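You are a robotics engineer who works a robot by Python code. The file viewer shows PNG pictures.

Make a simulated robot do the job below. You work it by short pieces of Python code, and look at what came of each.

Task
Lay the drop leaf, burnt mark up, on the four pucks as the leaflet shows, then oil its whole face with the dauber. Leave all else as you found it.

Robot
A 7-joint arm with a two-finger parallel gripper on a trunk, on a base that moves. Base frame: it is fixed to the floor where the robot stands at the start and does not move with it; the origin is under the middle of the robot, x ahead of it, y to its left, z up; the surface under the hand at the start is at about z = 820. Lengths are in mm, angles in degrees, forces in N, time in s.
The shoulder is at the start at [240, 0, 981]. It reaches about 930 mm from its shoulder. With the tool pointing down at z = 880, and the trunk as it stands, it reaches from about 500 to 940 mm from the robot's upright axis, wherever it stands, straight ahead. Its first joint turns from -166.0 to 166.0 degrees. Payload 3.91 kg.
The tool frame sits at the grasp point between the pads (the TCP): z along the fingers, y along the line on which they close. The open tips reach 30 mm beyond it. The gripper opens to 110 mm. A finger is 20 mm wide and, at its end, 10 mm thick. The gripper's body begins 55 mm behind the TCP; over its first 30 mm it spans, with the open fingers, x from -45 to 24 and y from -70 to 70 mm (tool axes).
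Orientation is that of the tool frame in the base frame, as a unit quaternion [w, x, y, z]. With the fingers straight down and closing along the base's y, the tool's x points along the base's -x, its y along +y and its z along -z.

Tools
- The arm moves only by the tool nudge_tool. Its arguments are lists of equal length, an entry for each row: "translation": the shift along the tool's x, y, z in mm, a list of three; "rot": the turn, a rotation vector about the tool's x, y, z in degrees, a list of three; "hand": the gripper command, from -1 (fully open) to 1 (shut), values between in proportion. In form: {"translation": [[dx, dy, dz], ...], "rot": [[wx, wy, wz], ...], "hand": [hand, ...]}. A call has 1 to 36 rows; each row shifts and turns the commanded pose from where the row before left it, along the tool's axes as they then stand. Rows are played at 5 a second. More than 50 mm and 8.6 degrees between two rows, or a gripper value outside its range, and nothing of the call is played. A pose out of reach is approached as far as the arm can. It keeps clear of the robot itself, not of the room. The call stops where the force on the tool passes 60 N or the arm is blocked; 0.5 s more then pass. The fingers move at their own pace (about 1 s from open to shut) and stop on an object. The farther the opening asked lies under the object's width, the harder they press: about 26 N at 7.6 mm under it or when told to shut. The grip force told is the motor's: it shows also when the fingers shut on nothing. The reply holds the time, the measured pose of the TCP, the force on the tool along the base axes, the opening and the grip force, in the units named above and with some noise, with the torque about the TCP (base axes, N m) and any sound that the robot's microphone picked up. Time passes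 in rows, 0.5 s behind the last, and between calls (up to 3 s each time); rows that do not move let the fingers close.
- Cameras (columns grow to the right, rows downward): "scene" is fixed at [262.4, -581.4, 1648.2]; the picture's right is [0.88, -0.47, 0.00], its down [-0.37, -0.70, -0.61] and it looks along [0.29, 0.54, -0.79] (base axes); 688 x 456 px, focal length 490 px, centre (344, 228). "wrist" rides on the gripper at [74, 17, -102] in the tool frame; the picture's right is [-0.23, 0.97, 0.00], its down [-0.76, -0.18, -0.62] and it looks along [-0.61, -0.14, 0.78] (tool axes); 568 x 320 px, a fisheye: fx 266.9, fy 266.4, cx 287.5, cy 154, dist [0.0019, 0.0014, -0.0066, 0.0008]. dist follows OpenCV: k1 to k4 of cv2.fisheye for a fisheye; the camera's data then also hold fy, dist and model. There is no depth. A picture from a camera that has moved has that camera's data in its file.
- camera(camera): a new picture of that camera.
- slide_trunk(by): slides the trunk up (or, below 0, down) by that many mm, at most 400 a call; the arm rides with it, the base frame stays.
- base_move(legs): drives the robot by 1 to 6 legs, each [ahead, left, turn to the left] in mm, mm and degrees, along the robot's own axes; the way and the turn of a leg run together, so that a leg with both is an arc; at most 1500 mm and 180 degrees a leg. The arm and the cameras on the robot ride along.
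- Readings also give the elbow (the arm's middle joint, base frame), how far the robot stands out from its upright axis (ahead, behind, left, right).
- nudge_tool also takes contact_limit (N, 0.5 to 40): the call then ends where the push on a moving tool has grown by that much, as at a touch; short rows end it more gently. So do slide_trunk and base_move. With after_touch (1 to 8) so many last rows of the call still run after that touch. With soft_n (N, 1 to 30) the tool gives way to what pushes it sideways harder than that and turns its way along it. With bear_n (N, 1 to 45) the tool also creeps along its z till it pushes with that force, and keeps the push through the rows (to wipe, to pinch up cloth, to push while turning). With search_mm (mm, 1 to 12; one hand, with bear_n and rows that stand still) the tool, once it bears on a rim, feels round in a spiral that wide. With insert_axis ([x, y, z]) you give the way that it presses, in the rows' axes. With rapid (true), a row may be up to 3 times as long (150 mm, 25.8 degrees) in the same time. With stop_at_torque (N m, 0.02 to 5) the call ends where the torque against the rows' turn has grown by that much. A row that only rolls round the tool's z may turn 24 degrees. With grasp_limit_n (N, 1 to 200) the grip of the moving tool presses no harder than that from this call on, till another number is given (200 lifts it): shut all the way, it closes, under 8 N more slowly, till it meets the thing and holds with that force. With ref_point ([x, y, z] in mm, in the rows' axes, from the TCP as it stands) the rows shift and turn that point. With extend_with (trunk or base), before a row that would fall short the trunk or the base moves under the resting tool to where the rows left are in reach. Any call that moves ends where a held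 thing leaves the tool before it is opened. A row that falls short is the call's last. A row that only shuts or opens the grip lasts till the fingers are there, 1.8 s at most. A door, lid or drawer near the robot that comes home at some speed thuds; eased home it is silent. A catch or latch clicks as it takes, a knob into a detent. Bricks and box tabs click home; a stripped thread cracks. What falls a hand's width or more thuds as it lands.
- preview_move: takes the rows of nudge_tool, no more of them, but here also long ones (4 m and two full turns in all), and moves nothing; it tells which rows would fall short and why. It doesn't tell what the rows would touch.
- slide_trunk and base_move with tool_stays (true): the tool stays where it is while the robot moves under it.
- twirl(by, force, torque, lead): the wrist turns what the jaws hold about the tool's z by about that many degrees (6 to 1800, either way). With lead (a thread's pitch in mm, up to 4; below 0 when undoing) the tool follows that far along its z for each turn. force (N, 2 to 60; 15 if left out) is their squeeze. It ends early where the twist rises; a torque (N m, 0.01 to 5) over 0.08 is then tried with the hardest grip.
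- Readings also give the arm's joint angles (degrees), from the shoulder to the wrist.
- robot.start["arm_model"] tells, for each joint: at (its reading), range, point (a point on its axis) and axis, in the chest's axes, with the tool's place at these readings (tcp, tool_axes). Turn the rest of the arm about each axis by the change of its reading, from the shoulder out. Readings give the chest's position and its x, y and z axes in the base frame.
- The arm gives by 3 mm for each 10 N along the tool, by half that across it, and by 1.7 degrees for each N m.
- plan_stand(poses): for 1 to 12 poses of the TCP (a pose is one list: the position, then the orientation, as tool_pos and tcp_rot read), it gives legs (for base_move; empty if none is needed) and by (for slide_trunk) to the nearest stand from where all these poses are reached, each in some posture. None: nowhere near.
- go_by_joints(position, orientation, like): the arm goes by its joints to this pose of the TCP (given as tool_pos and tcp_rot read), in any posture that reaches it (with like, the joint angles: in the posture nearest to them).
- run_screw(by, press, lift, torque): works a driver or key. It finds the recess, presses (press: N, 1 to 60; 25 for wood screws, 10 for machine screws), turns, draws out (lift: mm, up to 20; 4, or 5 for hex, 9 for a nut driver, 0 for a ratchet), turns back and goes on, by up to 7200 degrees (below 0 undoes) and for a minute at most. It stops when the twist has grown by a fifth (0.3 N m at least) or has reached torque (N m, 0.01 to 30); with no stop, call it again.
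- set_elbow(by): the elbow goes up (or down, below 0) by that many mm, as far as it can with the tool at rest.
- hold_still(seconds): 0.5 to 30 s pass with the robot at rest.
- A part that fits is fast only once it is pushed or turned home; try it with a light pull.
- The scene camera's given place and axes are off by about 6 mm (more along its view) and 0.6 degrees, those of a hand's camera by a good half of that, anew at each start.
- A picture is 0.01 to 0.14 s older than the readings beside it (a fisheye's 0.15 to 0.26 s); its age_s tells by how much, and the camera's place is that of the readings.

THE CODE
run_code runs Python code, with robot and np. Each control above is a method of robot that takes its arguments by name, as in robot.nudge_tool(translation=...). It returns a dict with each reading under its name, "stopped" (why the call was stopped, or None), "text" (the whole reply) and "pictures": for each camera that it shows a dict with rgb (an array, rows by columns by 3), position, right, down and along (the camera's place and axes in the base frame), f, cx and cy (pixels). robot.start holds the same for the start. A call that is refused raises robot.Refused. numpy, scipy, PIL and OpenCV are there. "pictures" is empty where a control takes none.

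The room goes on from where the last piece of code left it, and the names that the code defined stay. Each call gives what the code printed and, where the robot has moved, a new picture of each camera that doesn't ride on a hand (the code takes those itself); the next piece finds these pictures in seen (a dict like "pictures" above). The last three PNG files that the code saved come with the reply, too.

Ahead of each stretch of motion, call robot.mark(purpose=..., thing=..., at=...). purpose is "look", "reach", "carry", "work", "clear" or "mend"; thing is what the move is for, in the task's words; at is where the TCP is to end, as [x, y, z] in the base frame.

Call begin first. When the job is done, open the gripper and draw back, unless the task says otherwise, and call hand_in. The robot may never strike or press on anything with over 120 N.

Request:
begin()

```text
The code runs in /workdir/runs/start0.
time_s: 0.0
tool_pos: [449.0, 327.9, 1032.0]
tcp_rot: [0.0, 0.0, 1.0, 0.0]
force: [0.1, 0.3, -0.9]
ft_torque: [-0.04, 0.02, 0.01]
opening: 109.9
finger_force: 0.0
joint angles: [4.7, 112.0, -63.7, 111.1, -59.1, 104.4, -64.4]
elbow: [568.8, 4.8, 1129.7]
trunk travel left (down, up): [-496.0, 186.0]
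robot x, y, heading: [1.0, 3.2, 0.2]
stands out: [645.0, 340.0, 398.0, 340.0]
chest position: [140.3, 0.4, 981.5]
chest axes: [[1.0, 0.0, 0.0], [0.0, 1.0, 0.0], [0.0, 0.0, 1.0]]
at 0 s; pictures: scene
```

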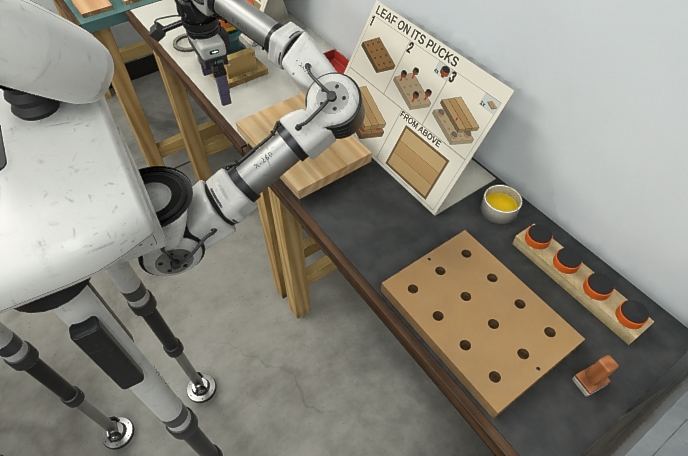

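```python
from PIL import Image
import cv2, json
print(robot.start.keys())
print(robot.start['arm_model'])
s=robot.camera(camera='scene'); w=robot.camera(camera='wrist')
ps=s['pictures']['scene']; pw=w['pictures']['wrist']
print({k:v for k,v in ps.items() if k!='rgb'})
print({k:v for k,v in pw.items() if k!='rgb'})
def save(rgb,name,box=None,sc=2):
    im=Image.fromarray(np.asarray(rgb).astype(np.uint8))
    if box: im=im.crop(box)
    im=im.resize((int(im.width*sc),int(im.height*sc)),Image.LANCZOS); im.save(name)
save(ps['rgb'],'a.png',(330,0,530,220),5)
save(ps['rgb'],'b.png',(370,170,688,456),4)
save(pw['rgb'],'c.png',None,2)
```

```text
dict_keys(['stopped', 'text', 'time_s', 'tool_pos', 'tcp_rot', 'force', 'ft_torque', 'opening', 'finger_force', 'joint angles', 'elbow', 'trunk travel left (down, up)', 'robot x, y, heading', 'stands out', 'chest position', 'chest axes', 'pictures', 'arm_model'])
{'at': [4.7, 111.96, -63.68, 111.09, -59.13, 104.41, -64.42], 'range': [[-164.0, 164.0], [-66.0, 124.0], [-147.0, 147.0], [2.0, 147.0], [-164.0, 164.0], [-115.0, 115.0], [-172.0, 172.0]], 'point': [[100.0, 0.0, 100.0], [100.0, 0.0, 0.0], [199.8, -8.2, 40.4], [429.5, 4.7, 149.2], [410.6, 114.3, 195.4], [308.2, 328.1, 256.4], [308.2, 328.1, 186.4]], 'axis': [[0.0, 0.0, -1.0], [-0.0819, -0.9966, 0.0], [0.9243, -0.076, 0.374], [-0.3704, -0.4144, 0.8313], [-0.4183, 0.8735, 0.2491], [-0.9019, -0.4319, 0.0], [-0.0001, 0.0001, -1.0]], 'slides': [False, False, False, False, False, False, False], 'tcp': [308.2, 328.2, 51.4], 'tool_axes': [[-1.0, -0.0001, 0.0001], [-0.0001, 1.0, 0.0001], [-0.0001, 0.0001, -1.0]]}
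{'position': array([ 262.4, -581.4, 1648.2]), 'right': array([ 0.8825, -0.4703,  0.    ]), 'down': array([-0.3728, -0.6996, -0.6096]), 'along': array([ 0.2867,  0.538 , -0.7927]), 'f': 490.0, 'cx': 344.0, 'cy': 228.0, 'age_s': 0.04}
{'position': array([ 374.7,  344.9, 1133.1]), 'right': array([ 2.260e-01,  9.741e-01, -6.000e-04]), 'down': array([ 0.7618, -0.1764,  0.6233]), 'along': array([ 0.6071, -0.1414, -0.782 ]), 'f': 266.9, 'cx': 287.5, 'cy': 154.0, 'fy': 266.4, 'dist': array([ 0.0019,  0.0014, -0.0066,  0.0008]), 'model': 'fisheye', 'age_s': 0.219}
at 0 s; pictures: a.png, b.png, c.png
```

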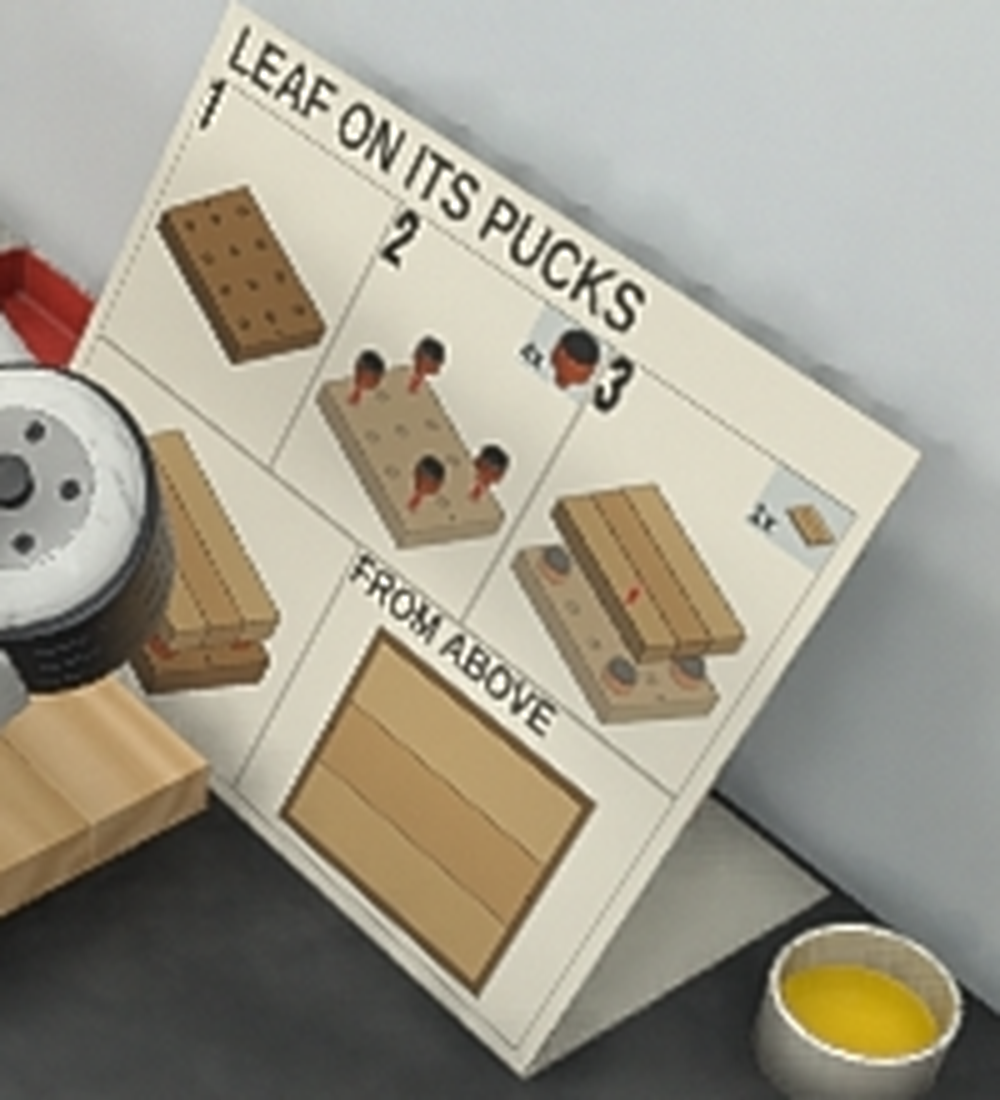

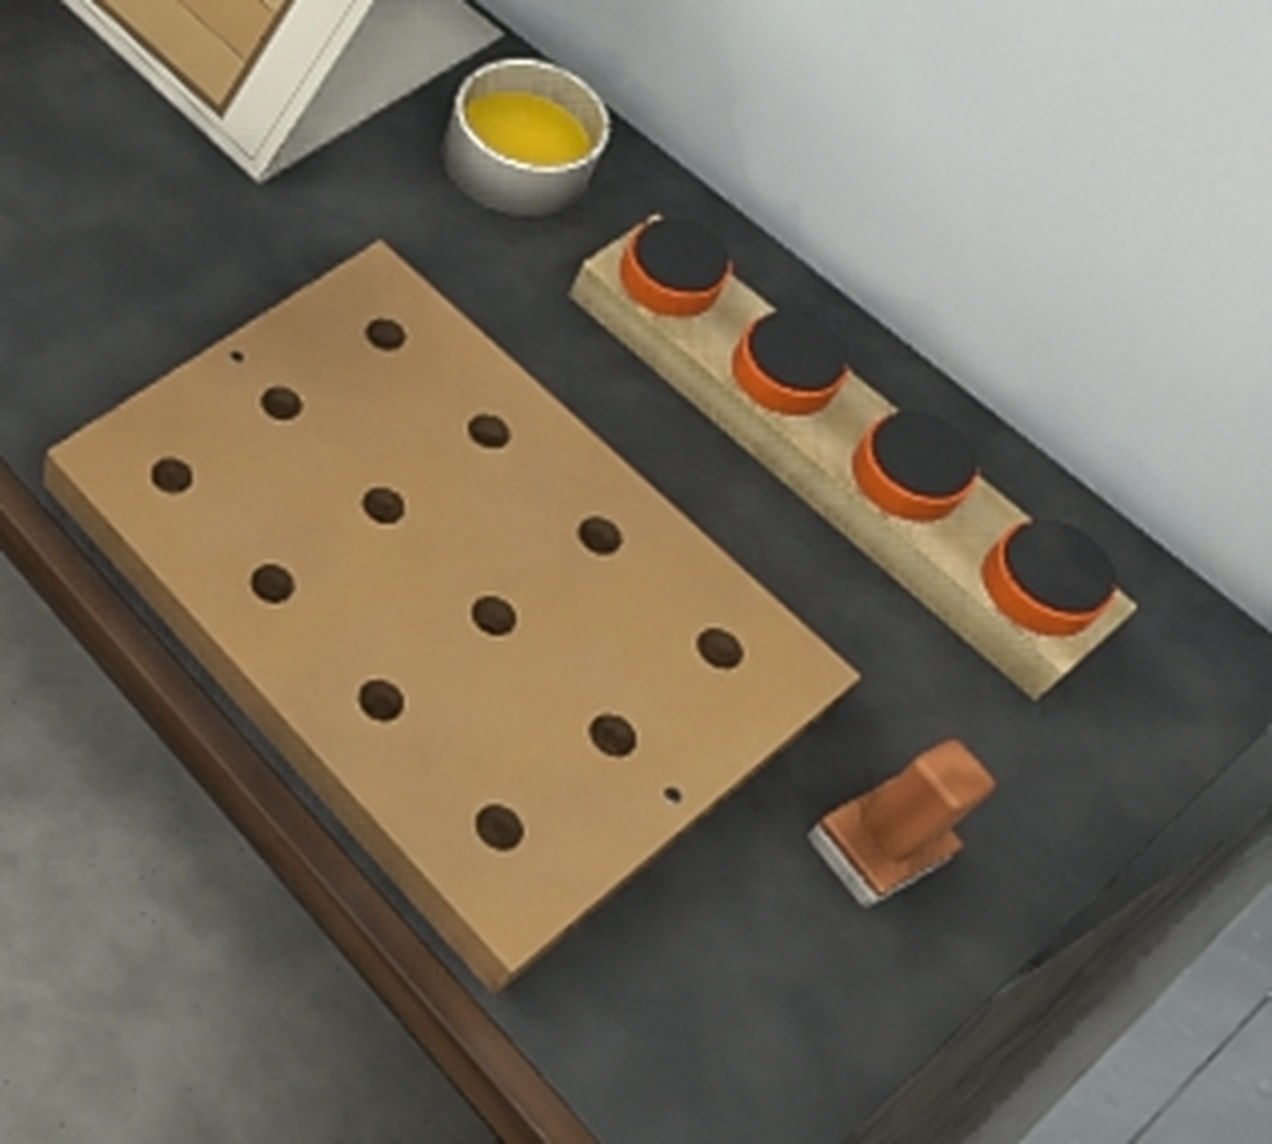

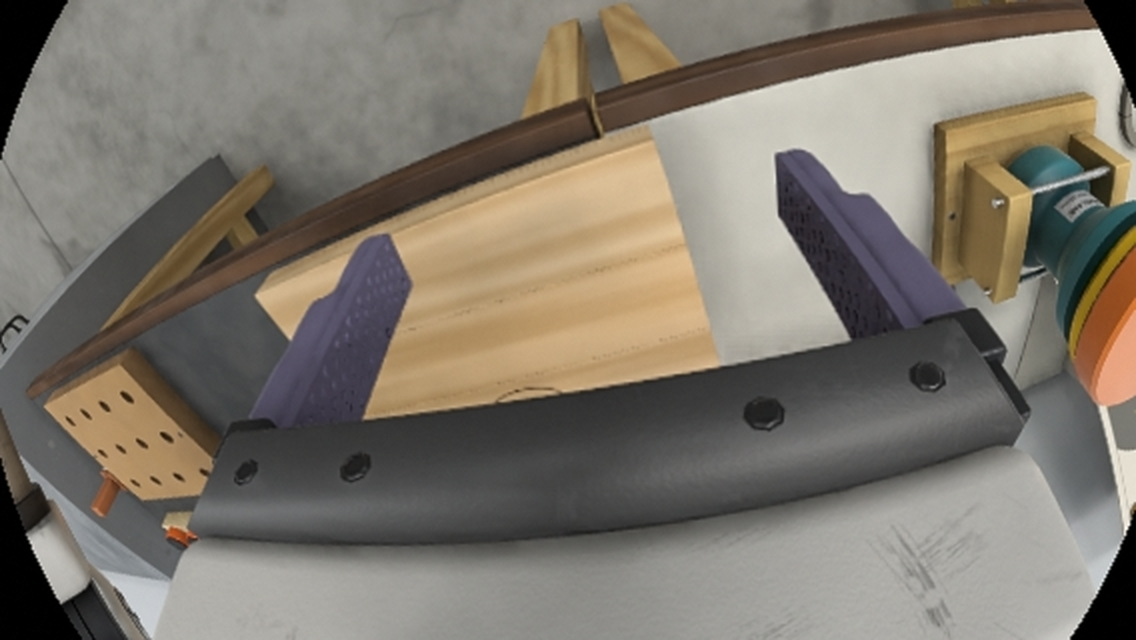

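```python
from scipy.spatial.transform import Rotation as Rot
def ray(p,u,v):
    if p.get('model')=='fisheye':
        K=np.array([[p['f'],0,p['cx']],[0,p['fy'],p['cy']],[0,0,1.]])
        x=(u-p['cx'])/p['f']; y=(v-p['cy'])/p['fy']
        td=np.hypot(x,y); t=td; k=p['dist']
        for _ in range(20):
            t=td/(1+k[0]*t**2+k[1]*t**4+k[2]*t**6+k[3]*t**8)
        d=np.array([x/max(td,1e-9)*np.sin(t),y/max(td,1e-9)*np.sin(t),np.cos(t)])
    else:
        d=np.array([(u-p['cx'])/p['f'],(v-p['cy'])/p['f'],1.])
    r=d[0]*np.array(p['right'])+d[1]*np.array(p['down'])+d[2]*np.array(p['along'])
    return r/np.linalg.norm(r)
def onz(p,u,v,z):
    r=ray(p,u,v); o=np.array(p['position']); return o+r*(z-o[2])/r[2]
def proj(p,X):
    d=np.array(X,float)-np.array(p['position'])
    c=np.array([d@p['right'],d@p['down'],d@p['along']])
    if p.get('model')=='fisheye':
        r=np.hypot(c[0],c[1]); t=np.arctan2(r,c[2]); k=p['dist']
        td=t*(1+k[0]*t**2+k[1]*t**4+k[2]*t**6+k[3]*t**8)
        return np.array([p['cx']+p['f']*td*c[0]/max(r,1e-9),p['cy']+p['fy']*td*c[1]/max(r,1e-9)])
    return np.array([p['cx']+p['f']*c[0]/c[2],p['cy']+p['f']*c[1]/c[2]])
def tri(obs):
    A=np.zeros((3,3));b=np.zeros(3)
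    for p,u,v in obs:
        r=ray(p,u,v);M=np.eye(3)-np.outer(r,r);A+=M;b+=M@np.array(p['position'])
    X=np.linalg.solve(A,b)
    return X,[np.round(proj(p,X)-[u,v],1) for p,u,v in obs]
np.set_printoptions(precision=1,suppress=True)
ps0,pw0=ps,pw
def B(u,v): return (370+u/4-0.5+0.125,170+v/4-0.5+0.125)
for n,(u,v) in dict(c1=(48,453),c2=(380,240),c3=(860,676),c4=(508,974),h1=(171,475),h2=(385,334),h3=(719,648),h4=(499,827)).items():
    print(n,[onz(ps,*B(u,v),z) for z in (840,850)])
for n,(u,v) in dict(c1b=(44,483),c4b=(497,994),rack1=(570,294),rack2=(1036,700),daub1=(808,838),daub2=(868,906),leaflet=(261,182)).items():
    print(n,onz(ps,*B(u,v),820))
save(ps['rgb'],'a.png',(200,60,400,220),6)
save(pw['rgb'],'b.png',(0,130,160,290),6)
save(ps['rgb'],'c.png',(100,0,360,160),4)
```

```text
c1 [array([ 555.9, -183.8,  840. ]), array([ 552.3, -188.7,  850. ])]
c2 [array([ 773.6, -154.4,  840. ]), array([ 767.3, -159.7,  850. ])]
c3 [array([ 814.8, -451.9,  840. ]), array([ 808. , -453.5,  850. ])]
c4 [array([ 594.8, -480.9,  840. ]), array([ 590.7, -482.2,  850. ])]
h1 [array([ 601.3, -221.8,  840. ]), array([ 597.1, -226.2,  850. ])]
h2 [array([ 740.2, -203.6,  840. ]), array([ 734.3, -208.3,  850. ])]
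h3 [array([ 769. , -412.2,  840. ]), array([ 762.8, -414.3,  850. ])]
h4 [array([ 630.1, -431. ,  840. ]), array([ 625.6, -432.9,  850. ])]
c1b [ 552.8 -187.6  820. ]
c4b [ 593.9 -482.7  820. ]
rack1 [ 852.3 -219.1  820. ]
rack2 [ 889.9 -494.6  820. ]
daub1 [ 753.6 -493.8  820. ]
daub2 [ 754.9 -527.6  820. ]
leaflet [753.1 -81.1 820. ]
at 0 s; pictures: a.png, b.png, c.png
```

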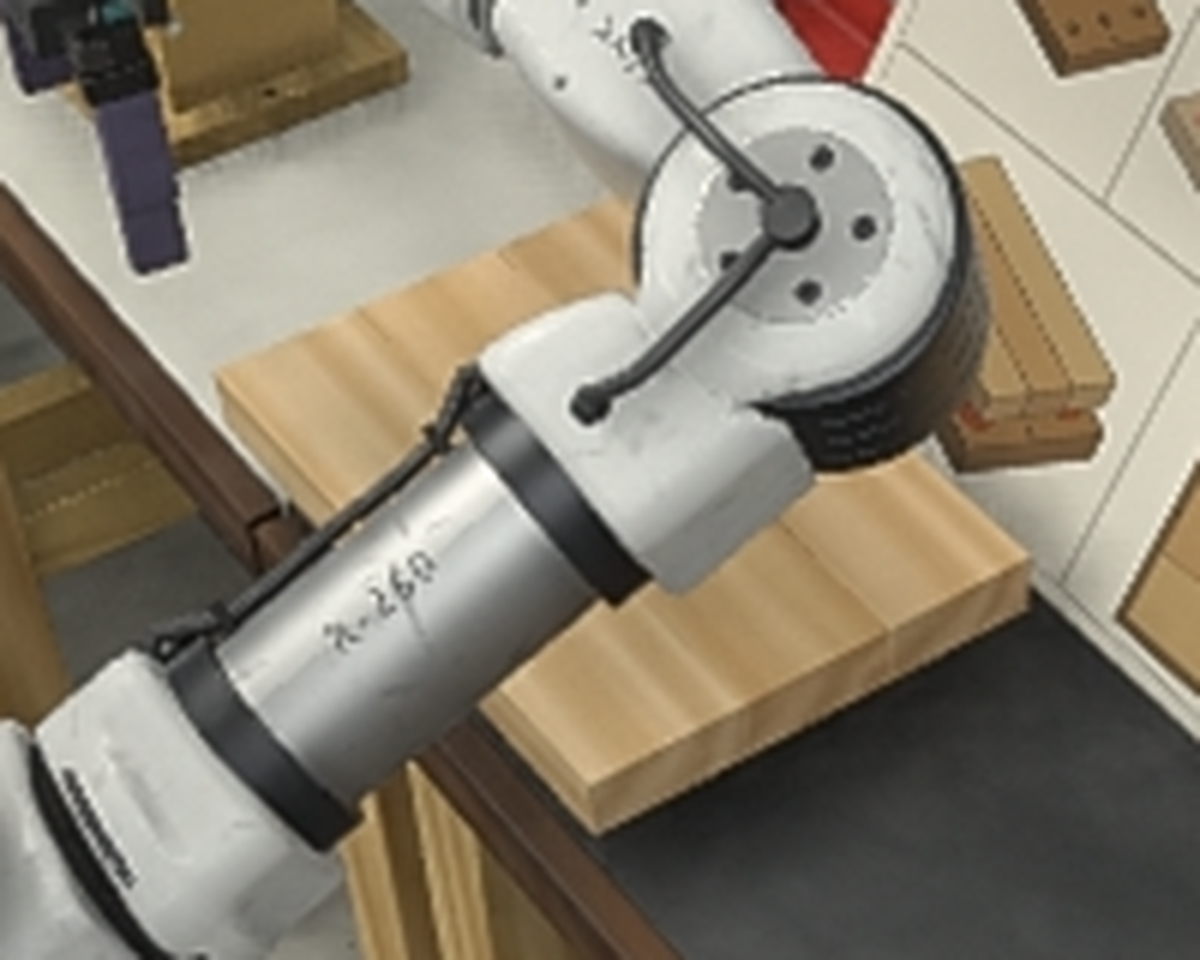

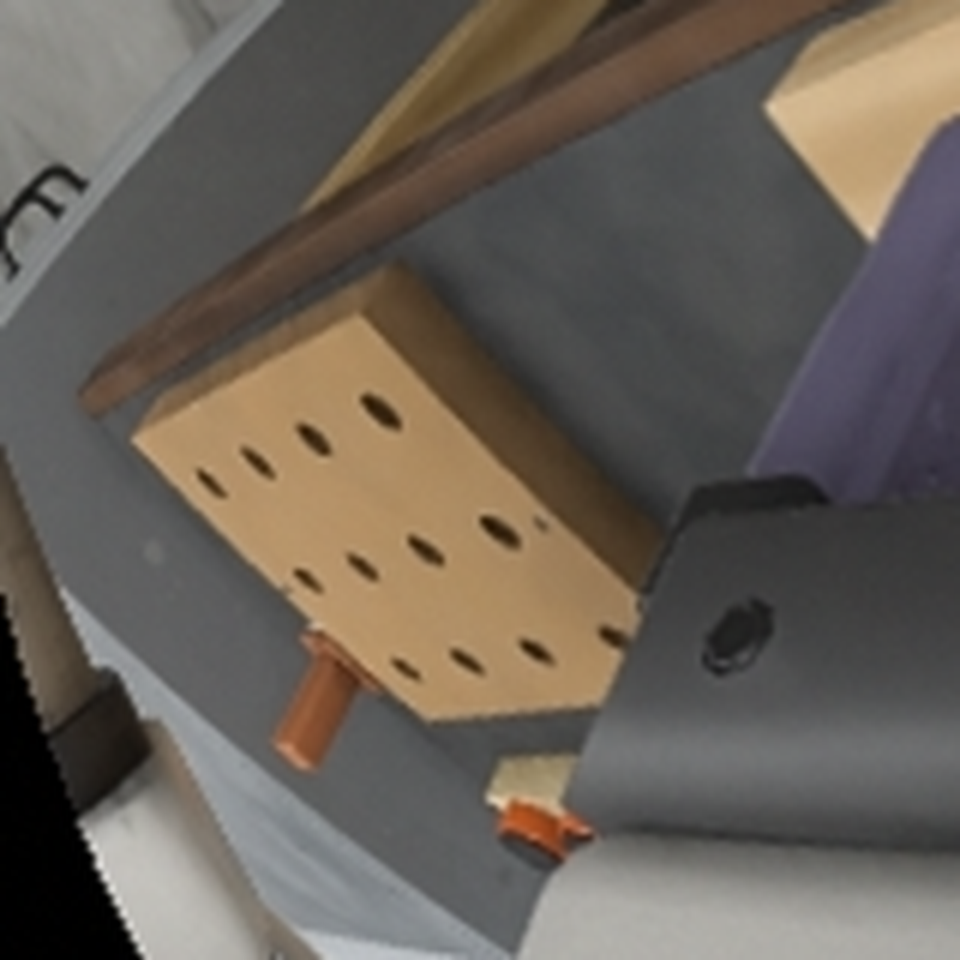

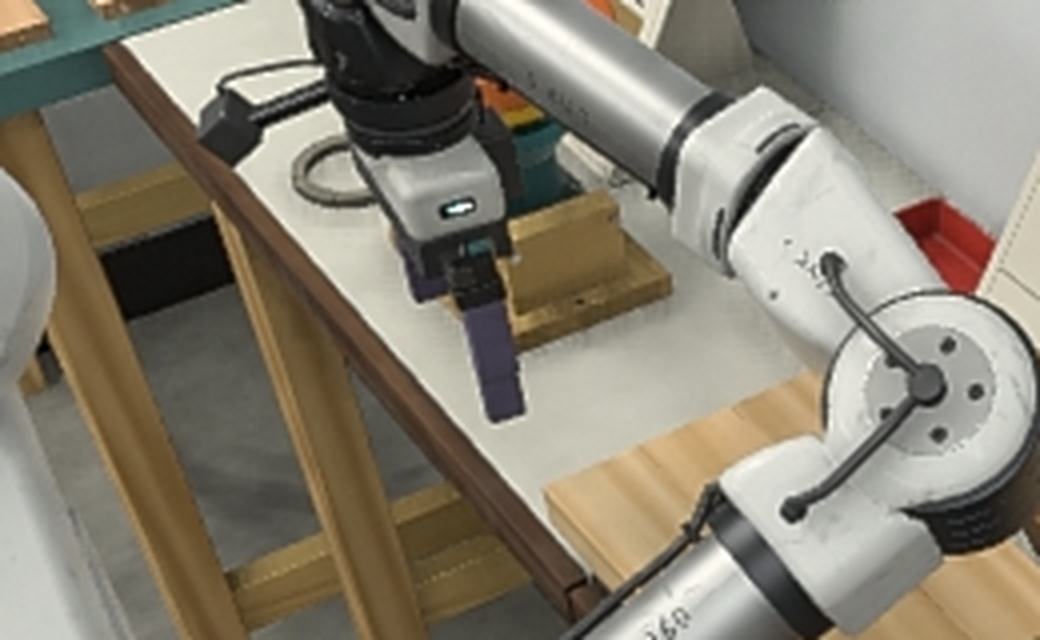

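```python
def C(box,sc): return lambda u,v:(box[0]+(u+0.5)/sc-0.5,box[1]+(v+0.5)/sc-0.5)
A=C((200,60),6); W2=C((0,0),2); W6=C((0,130),6); B=C((370,170),4)
print('leaf NL',tri([(ps,*A(217,373)),(pw,*W2(653,137))]))
print('leaf NR',tri([(ps,*A(591,789)),(pw,*W6(765,106))]))
print('board c1',tri([(ps,*B(48,453)),(pw,*W6(362,314))]))
print('board c4',tri([(ps,*B(508,974)),(pw,*W6(134,437))]))
print('board c3',tri([(ps,*B(860,676)),(pw,*W6(430,721))]))
print('h1',tri([(ps,*B(171,475)),(pw,*W6(381,411))]))
print('h4',tri([(ps,*B(499,827)),(pw,*W6(210,482))]))
print('h3',tri([(ps,*B(719,648)),(pw,*W6(405,669))]))
print('h2',tri([(ps,*B(385,334)),(pw,*W6(617,637))]))
print('daub top',tri([(ps,*B(956,773)),(pw,*W6(294,755))]))
for z in (840,845,850):
  print(z,[onz(ps,*A(*q),z) for q in [(217,373),(591,789),(1030,560)]])
print([onz(ps,*A(*q),820) for q in [(222,415),(595,836),(1030,606)]])
save(pw['rgb'],'a.png',(220,10,400,110),7)
save(ps['rgb'],'b.png',(225,120,345,240),8)
save(ps['rgb'],'c.png',(560,280,670,410),8)
```

```text
leaf NL (array([472.6, 361.8, 865.7]), [array([ 1.8, -1.5]), array([-1.6, -5.1])])
leaf NR (array([509.9,  82.2, 870.3]), [array([ 2. , -1.7]), array([-1.4, -3.6])])
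board c1 (array([ 558.1, -185.6,  846.2]), [array([ 1.6, -1.4]), array([-0.7, -1.8])])
board c4 (array([ 595.7, -481.1,  845.6]), [array([ 1.4, -1.3]), array([-0.4, -1. ])])
board c3 (array([ 813.6, -452. ,  847.3]), [array([ 1.2, -1.4]), array([-0.4, -0.9])])
h1 (array([ 602. , -223.9,  847.4]), [array([ 1.3, -1.3]), array([-0.6, -1.4])])
h4 (array([ 628.9, -432. ,  847.6]), [array([ 0.9, -0.9]), array([-0.3, -0.7])])
h3 (array([ 766.1, -413.3,  849. ]), [array([ 0.8, -1. ]), array([-0.3, -0.7])])
h2 (array([ 739.4, -205.5,  847.7]), [array([ 1. , -1.4]), array([-0.5, -1.3])])
daub top (array([ 777.6, -509.9,  901.9]), [array([ 0.6, -0.8]), array([-0.2, -0.5])])
840 [array([473.6, 389.6, 840. ]), array([513.6, 105.6, 840. ]), array([716.5, 134.1, 840. ])]
845 [array([472.3, 383.6, 845. ]), array([512. , 101.3, 845. ]), array([713.7, 129.6, 845. ])]
850 [array([470.9, 377.6, 850. ]), array([510.5,  97.1, 850. ]), array([710.9, 125.2, 850. ])]
[array([471.2, 387.4, 820. ]), array([511.3, 100.6, 820. ]), array([714.7, 129.1, 820. ])]
at 0 s; pictures: a.png, b.png, c.png
```

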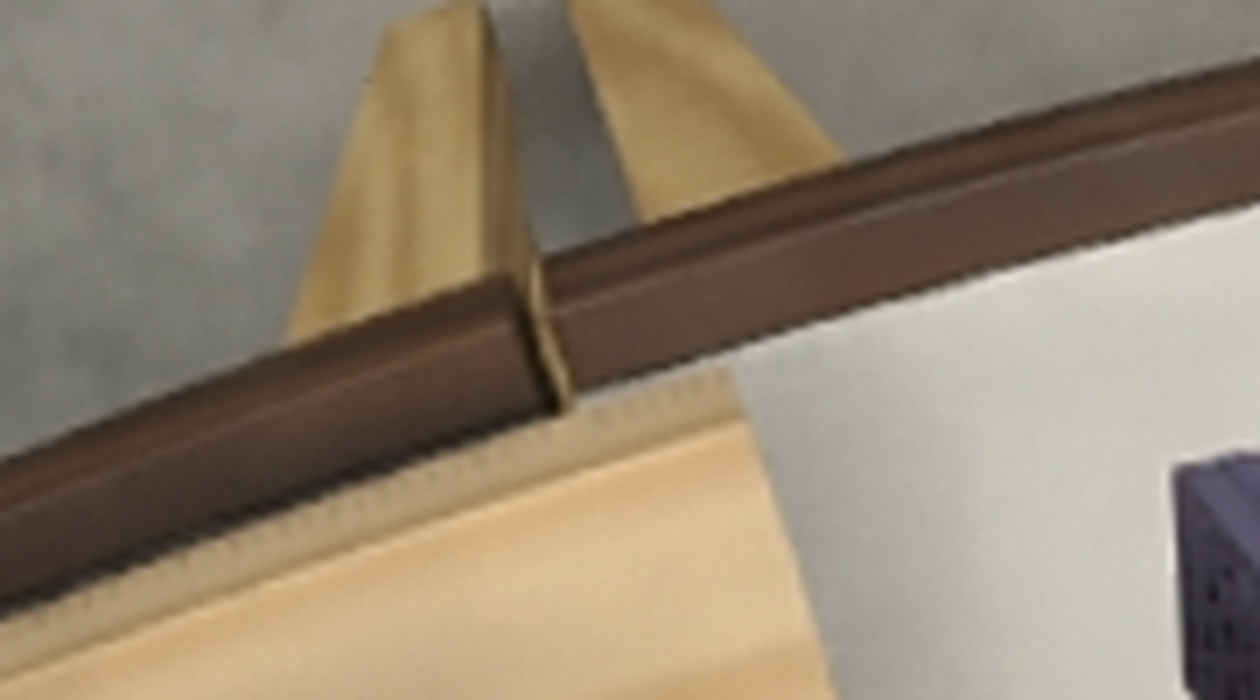

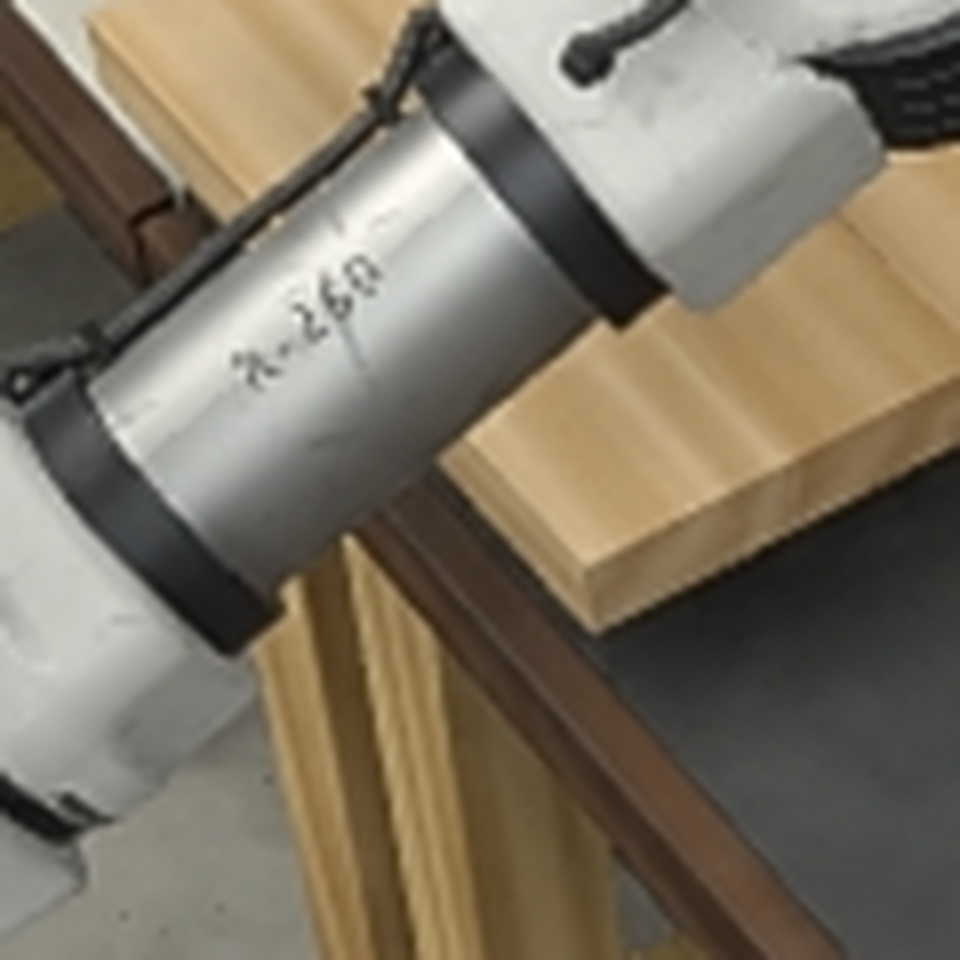

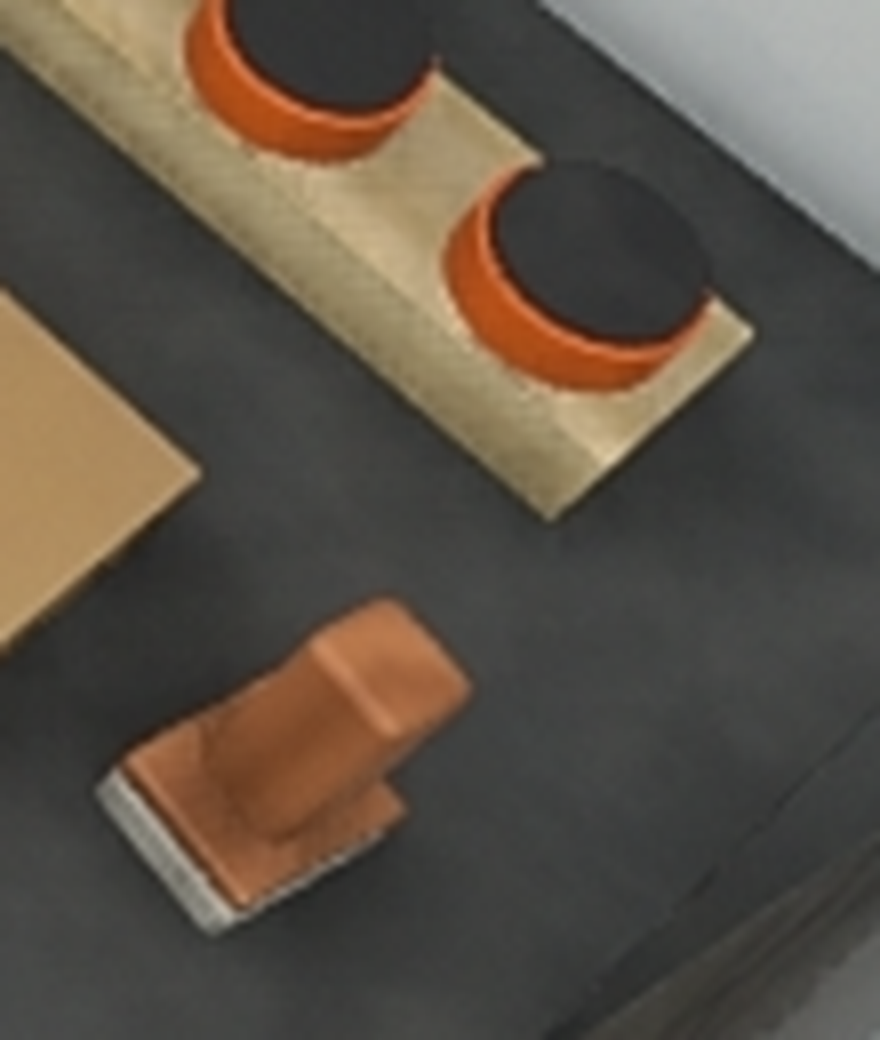

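```python
th=np.radians(7.9); U=np.array([np.cos(th),np.sin(th),0]); V=np.array([-np.sin(th),np.cos(th),0]); Z=np.array([0,0,1.])
def tb(X): return np.array([X@U,X@V,X[2]])
def bt(a,b,z): return a*U+b*V+z*Z
print('cabinet corner',tb(onz(pw,*W2(218,155),0)), onz(pw,*W2(218,155),0))
print('table right end',tb(onz(pw,*W2(28,390),820)),tb(onz(ps,625,412,820)))
print('trestle feet',[tb(onz(pw,*W2(*q),0)) for q in [(265,168),(565,22),(615,5)]],tb(onz(ps,298,317,0)))
print('pucks',[tb(onz(ps,*B(*q),870)) for q in [(682,254),(796,349),(922,453),(1061,566)]])
print('cup',tb(onz(ps,*B(533,113),865)))
print('leaflet',tb(onz(ps,*B(261,182),820)),tb(onz(ps,*B(503,35),820)))
print('table edge',[tb(onz(ps,*C((225,120),8)(*q),820)) for q in [(130,218),(420,540),(780,950),(850,955)]])
def q2R(q): return Rot.from_quat([q[1],q[2],q[3],q[0]])
def R2q(R):
    q=R.as_quat(); return [float(q[3]),float(q[0]),float(q[1]),float(q[2])]
Rdown=q2R([0,0,1,0])
def down(yaw): return Rot.from_euler('z',yaw,degrees=True)*Rdown
poses=[list(onz(ps,*B(*q),870)+[0,0,dz])+R2q(down(7.9)) for q in [(682,254),(1061,566)] for dz in (10,80)]+[[600,-222,880]+R2q(down(7.9)),[778,-510,900]+R2q(down(7.9))]
print(robot.plan_stand(poses=[[float(x) for x in p] for p in poses])['text'])
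```

```text
cabinet corner [ 453.6 -717.6    0. ] [ 547.9 -648.5    0. ]
table right end [ 499.8 -648.   820. ] [ 704.8 -680.2  820. ]
trestle feet [array([ 554.2, -605.7,    0. ]), array([554.9, 214.2,   0. ]), array([555.9, 322.3,   0. ])] [540.1 176.3   0. ]
pucks [array([ 839.4, -366.8,  870. ]), array([ 838.9, -436.8,  870. ]), array([ 838.8, -508.3,  870. ]), array([ 839.6, -580.6,  870. ])]
cup [ 853.  -256.7  865. ]
leaflet [ 734.8 -183.9  820. ] [ 922.3 -184.7  820. ]
table edge [array([496.8, 254.3, 820. ]), array([499.6,  88.5, 820. ]), array([500.7, -91.4, 820. ]), array([ 514.6, -103.5,  820. ])]
legs: [[150.0, -375.0, 0.0]]
by: 0.0
at 0 s; pictures: scene
```

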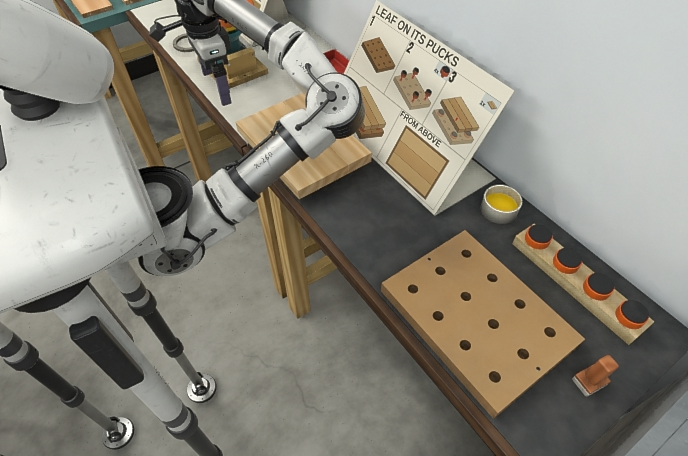

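```python
from scipy.spatial.transform import Slerp
last=robot.start; HAND=-1.0
def hand_for(w): return float(np.clip(1-2*w/110,-1,1))
def cur(): return np.array(last['tool_pos'],float), q2R(last['tcp_rot'])
def brief(r):
    P=np.array(r['tool_pos'])
    print('t',r['time_s'],'pos',P,'tb',tb(P),'F',r['force'],'T',r['ft_torque'],'open',r['opening'],'ff',r['finger_force'],'stop',r['stopped'])
    print('   q',r['joint angles'],'elbow',r['elbow'],'rot',r['tcp_rot'])
    known=('time_s','tool_pos','tcp_rot','force','ft_torque','opening','finger_force','joint angles','elbow','trunk travel','robot x','stands out','chest ')
    for l in r['text'].split('\n'):
        if not l.startswith(known): print('   #',l)
def rows_from(poses,P0,R0):
    T=[];Rr=[];H=[]
    for P,R,h in poses:
        T.append([float(x) for x in R0.inv().apply(P-P0)]); Rr.append([float(x) for x in (R0.inv()*R).as_rotvec(degrees=True)]); H.append(float(h)); P0,R0=P,R
    return dict(translation=T,rot=Rr,hand=H)
def path(wps,start=None,vmax=42,wmax=7.5,blend=30,acc=14,h0=None):
    """wps: list of (P,R,hand). Rounded corners, eased speed. Returns poses."""
    P0,R0=start or cur()
    Ps=[P0]+[np.array(w[0],float) for w in wps]; Rs=[R0]+[w[1] for w in wps]; Hs=[HAND if h0 is None else h0]+[w[2] for w in wps]
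    L=[max(np.linalg.norm(Ps[i+1]-Ps[i]),np.degrees((Rs[i].inv()*Rs[i+1]).magnitude())*vmax/wmax,1e-3) for i in range(len(wps))]
    S=np.concatenate([[0],np.cumsum(L)]); sl=Slerp(S,Rot.concatenate(Rs)); Pa=np.array(Ps)
    lin=lambda s:np.array([np.interp(s,S,Pa[:,k]) for k in range(3)])
    def pos(s):
        for i in range(1,len(S)-1):
            b=min(blend,L[i-1]/2,L[i]/2)
            if b>0 and abs(s-S[i])<b:
                t=(s-S[i]+b)/(2*b); return (1-t)**2*lin(S[i]-b)+2*t*(1-t)*Pa[i]+t*t*lin(S[i]+b)
        return lin(s)
    n=1
    while True:
        v=np.minimum(vmax,np.minimum(acc*np.arange(1,n+1),acc*np.arange(n,0,-1))).astype(float)
        if v.sum()>=S[-1]: break
        n+=1
    ss=np.minimum(np.cumsum(v)*S[-1]/v.sum(),S[-1])
    return [(pos(s),sl(s),np.interp(s,S,Hs)) for s in ss]
def play(poses,start=None,quiet=False,**kw):
    global last,HAND
    P0,R0=start or cur()
    r=robot.nudge_tool(**rows_from(poses,P0,R0),**kw); last=r; HAND=poses[-1][2]
    if not quiet: brief(r)
    return r
def preview(poses,start=None):
    P0,R0=start or cur()
    print(robot.preview_move(**rows_from(poses,P0,R0))['text'])
def mark(p,t,at): robot.mark(purpose=p,thing=t,at=[float(x) for x in at])
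views=[pw0]
def wrist():
    p=robot.camera(camera='wrist'); pic=p['pictures']['wrist']; pic['tcp']=np.array(p.get('tool_pos',last['tool_pos'])); pic['q']=p.get('tcp_rot',last['tcp_rot']); views.append(pic); return pic
def scene(): return robot.camera(camera='scene')['pictures']['scene']
mark('reach','pucks',[529,8,1032])
last=robot.base_move(legs=[[80,-320,0]]); brief(last); print(last['robot x, y, heading'],last['chest position'],last['chest axes'])
pw=wrist(); ps=scene()
print({k:v for k,v in ps.items() if k!='rgb'})
save(pw['rgb'],'a.png'); save(ps['rgb'],'b.png',(200,0,540,230),4)
```

```text
t 3.2 pos [ 528.1   15.9 1031.4] tb [ 525.3  -56.8 1031.4] F [-0.5, 0.5, 0.2] T [-0.01, 0.03, 0.01] open 109.9 ff 0.1 stop None
   q [4.7, 112.0, -63.7, 111.1, -59.1, 104.4, -64.4] elbow [648.3, -310.1, 1129.4] rot [0.0, 0.0, 1.0, 0.0]
[83.1, -311.5, 0.1] [221.6, -312.4, 981.7] [[1.0, -0.0001, -0.0001], [0.0001, 1.0, 0.0001], [0.0001, -0.0001, 1.0]]
{'position': array([ 262.4, -581.4, 1648.2]), 'right': array([ 0.9, -0.5,  0. ]), 'down': array([-0.4, -0.7, -0.6]), 'along': array([ 0.3,  0.5, -0.8]), 'f': 490.0, 'cx': 344.0, 'cy': 228.0, 'age_s': 0.032}
at 3 s; pictures: scene, a.png, b.png
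```

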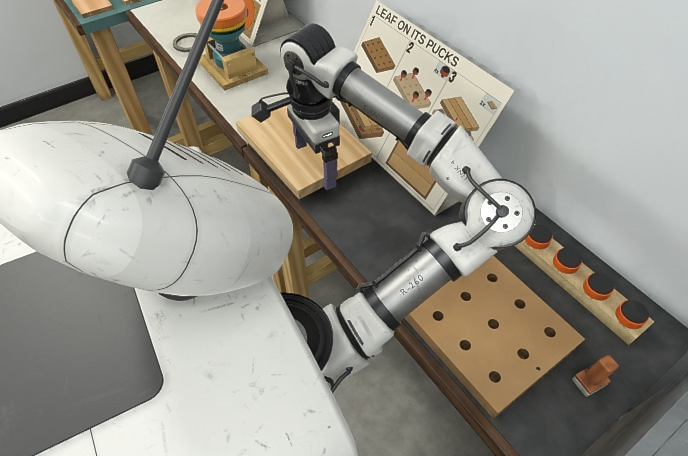

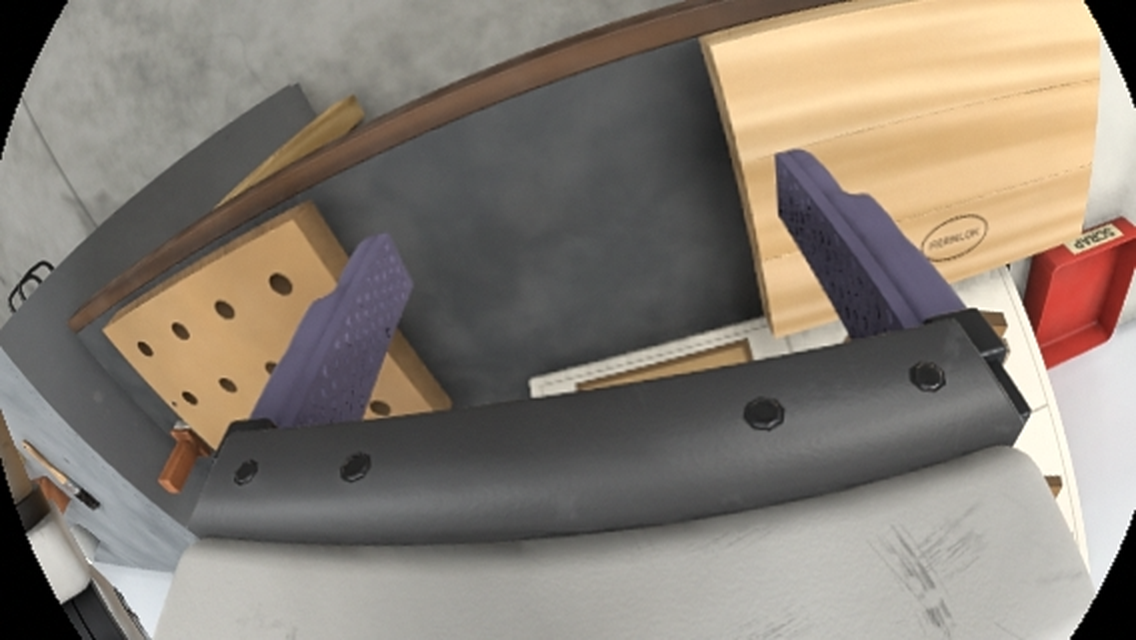

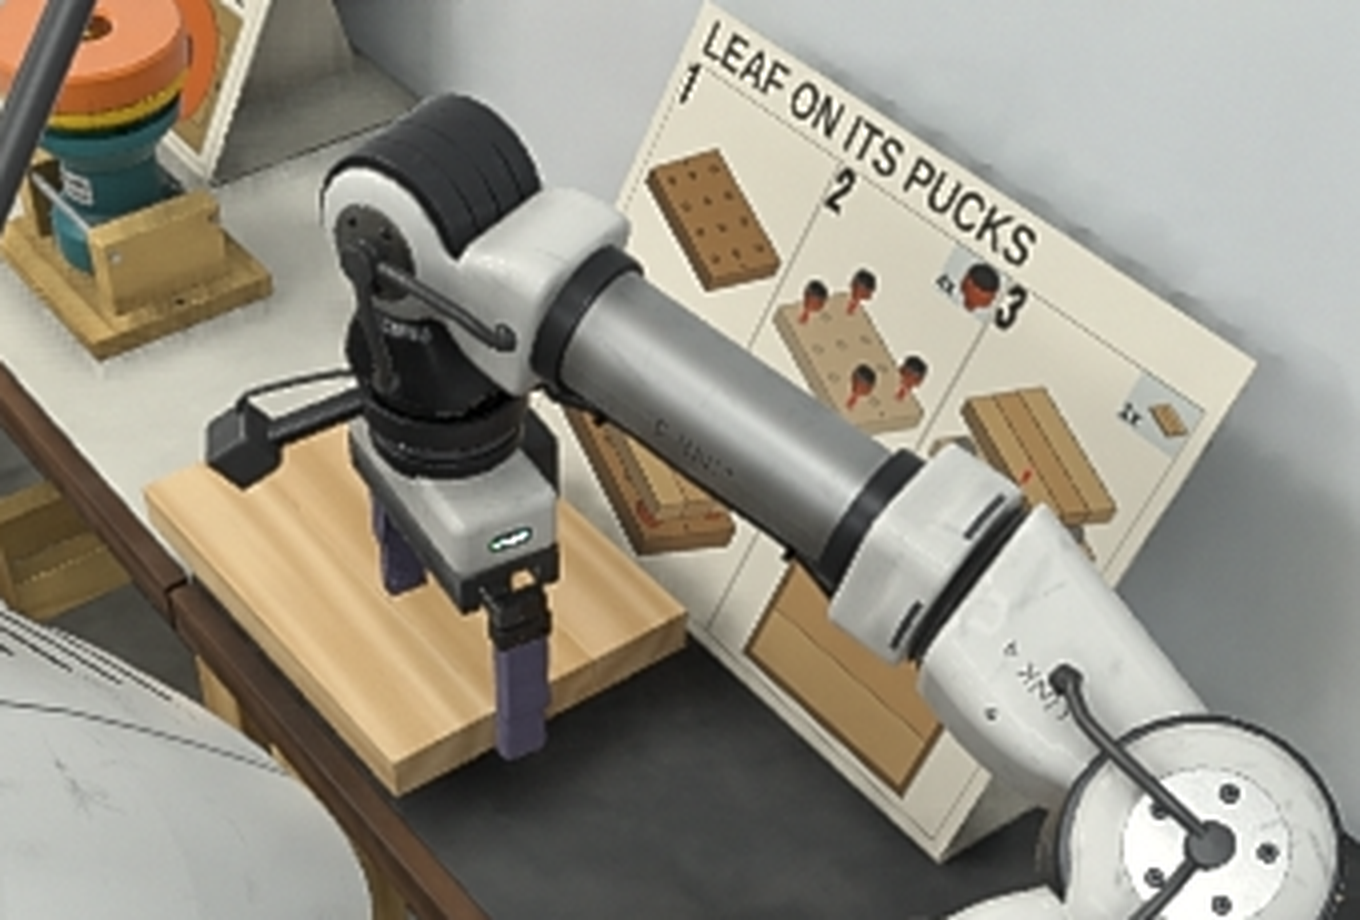

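```python
ps1=ps
Rp=down(7.9)
pp=path([(bt(600,-350,1015),Rp,hand_for(90))])
preview(pp)
mark('reach','first puck',bt(839,-367,880))
play(pp)
pw=wrist()
save(pw['rgb'],'a.png')
```

```text
every row is in reach
t 5.7 pos [ 645.3 -264.3 1016.6] tb [ 602.8 -350.5 1016.6] F [0.2, 0.0, -0.7] T [-0.06, 0.01, 0.02] open 90.8 ff 0.0 stop None
   q [59.8, 109.4, -58.5, 123.0, -55.6, 103.4, -115.0] elbow [515.0, -588.4, 1118.4] rot [-0.001, -0.068, 0.998, 0.002]
   # joints allow a turn about the tool's z of: [60.0, -60.0]
at 6 s; pictures: scene, a.png
```

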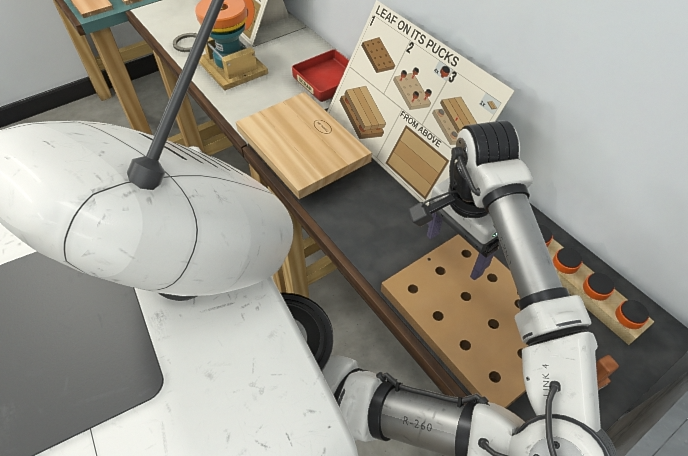

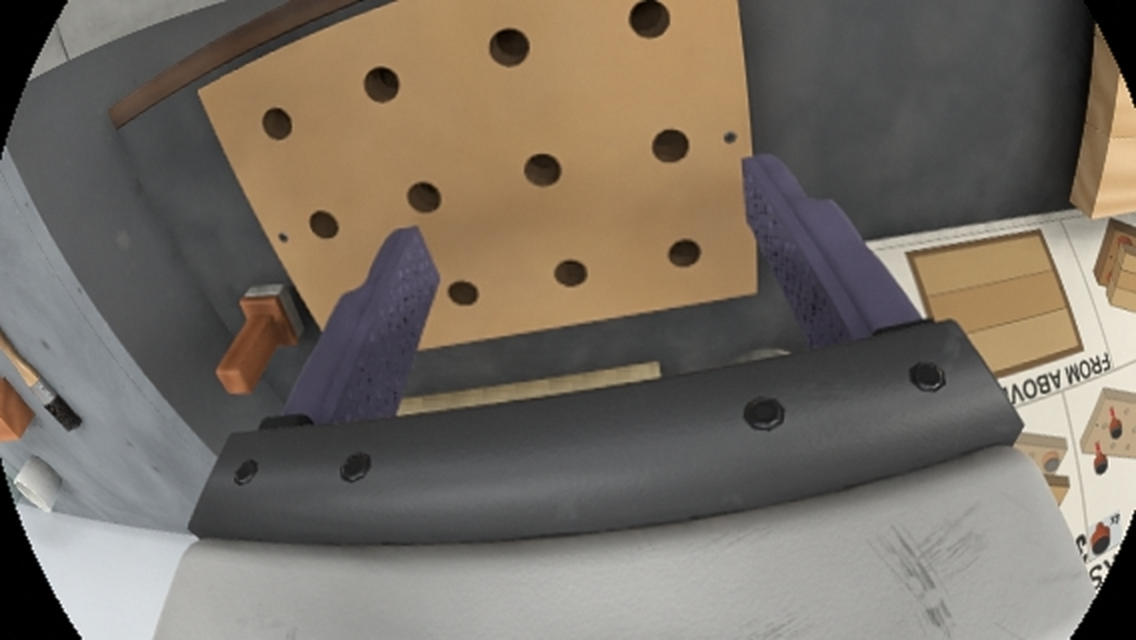

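```python
def avg(cam,n=6):
    L=[robot.camera(camera=cam) for _ in range(n)]
    pic=dict(L[0]['pictures'][cam]); pic['rgb']=np.mean([np.asarray(l['pictures'][cam]['rgb'],float) for l in L],0)
    for k in ('position','right','down','along'): pic[k]=np.mean([l['pictures'][cam][k] for l in L],0)
    pic['all']=L
    return pic
ps2=avg('scene'); pw2=avg('wrist')
print(pw2['all'][0].keys(),pw2['all'][0]['text'])
print([l['pictures']['wrist']['position'] for l in pw2['all']])
src=np.float32([[376,0],[513.5,90.5],[435,215],[327,107]]); dst=np.float32([[0,0],[1200,0],[1200,950],[0,950]])
M=cv2.getPerspectiveTransform(src,dst)
Image.fromarray(cv2.warpPerspective(ps2['rgb'].astype(np.uint8),M,(1200,950),flags=cv2.INTER_CUBIC)).save('a.png')
save(ps2['rgb'],'b.png',(220,40,400,210),6)
save(pw2['rgb'],'c.png',(440,90,568,290),5)
```

```text
dict_keys(['stopped', 'text', 'taken', 'pictures']) taken
[array([ 569.7, -256.5, 1117.4]), array([ 569.7, -256.5, 1117.4]), array([ 569.7, -256.5, 1117.4]), array([ 569.7, -256.5, 1117.4]), array([ 569.7, -256.5, 1117.4]), array([ 569.7, -256.5, 1117.4])]
at 6 s; pictures: a.png, b.png, c.png
```

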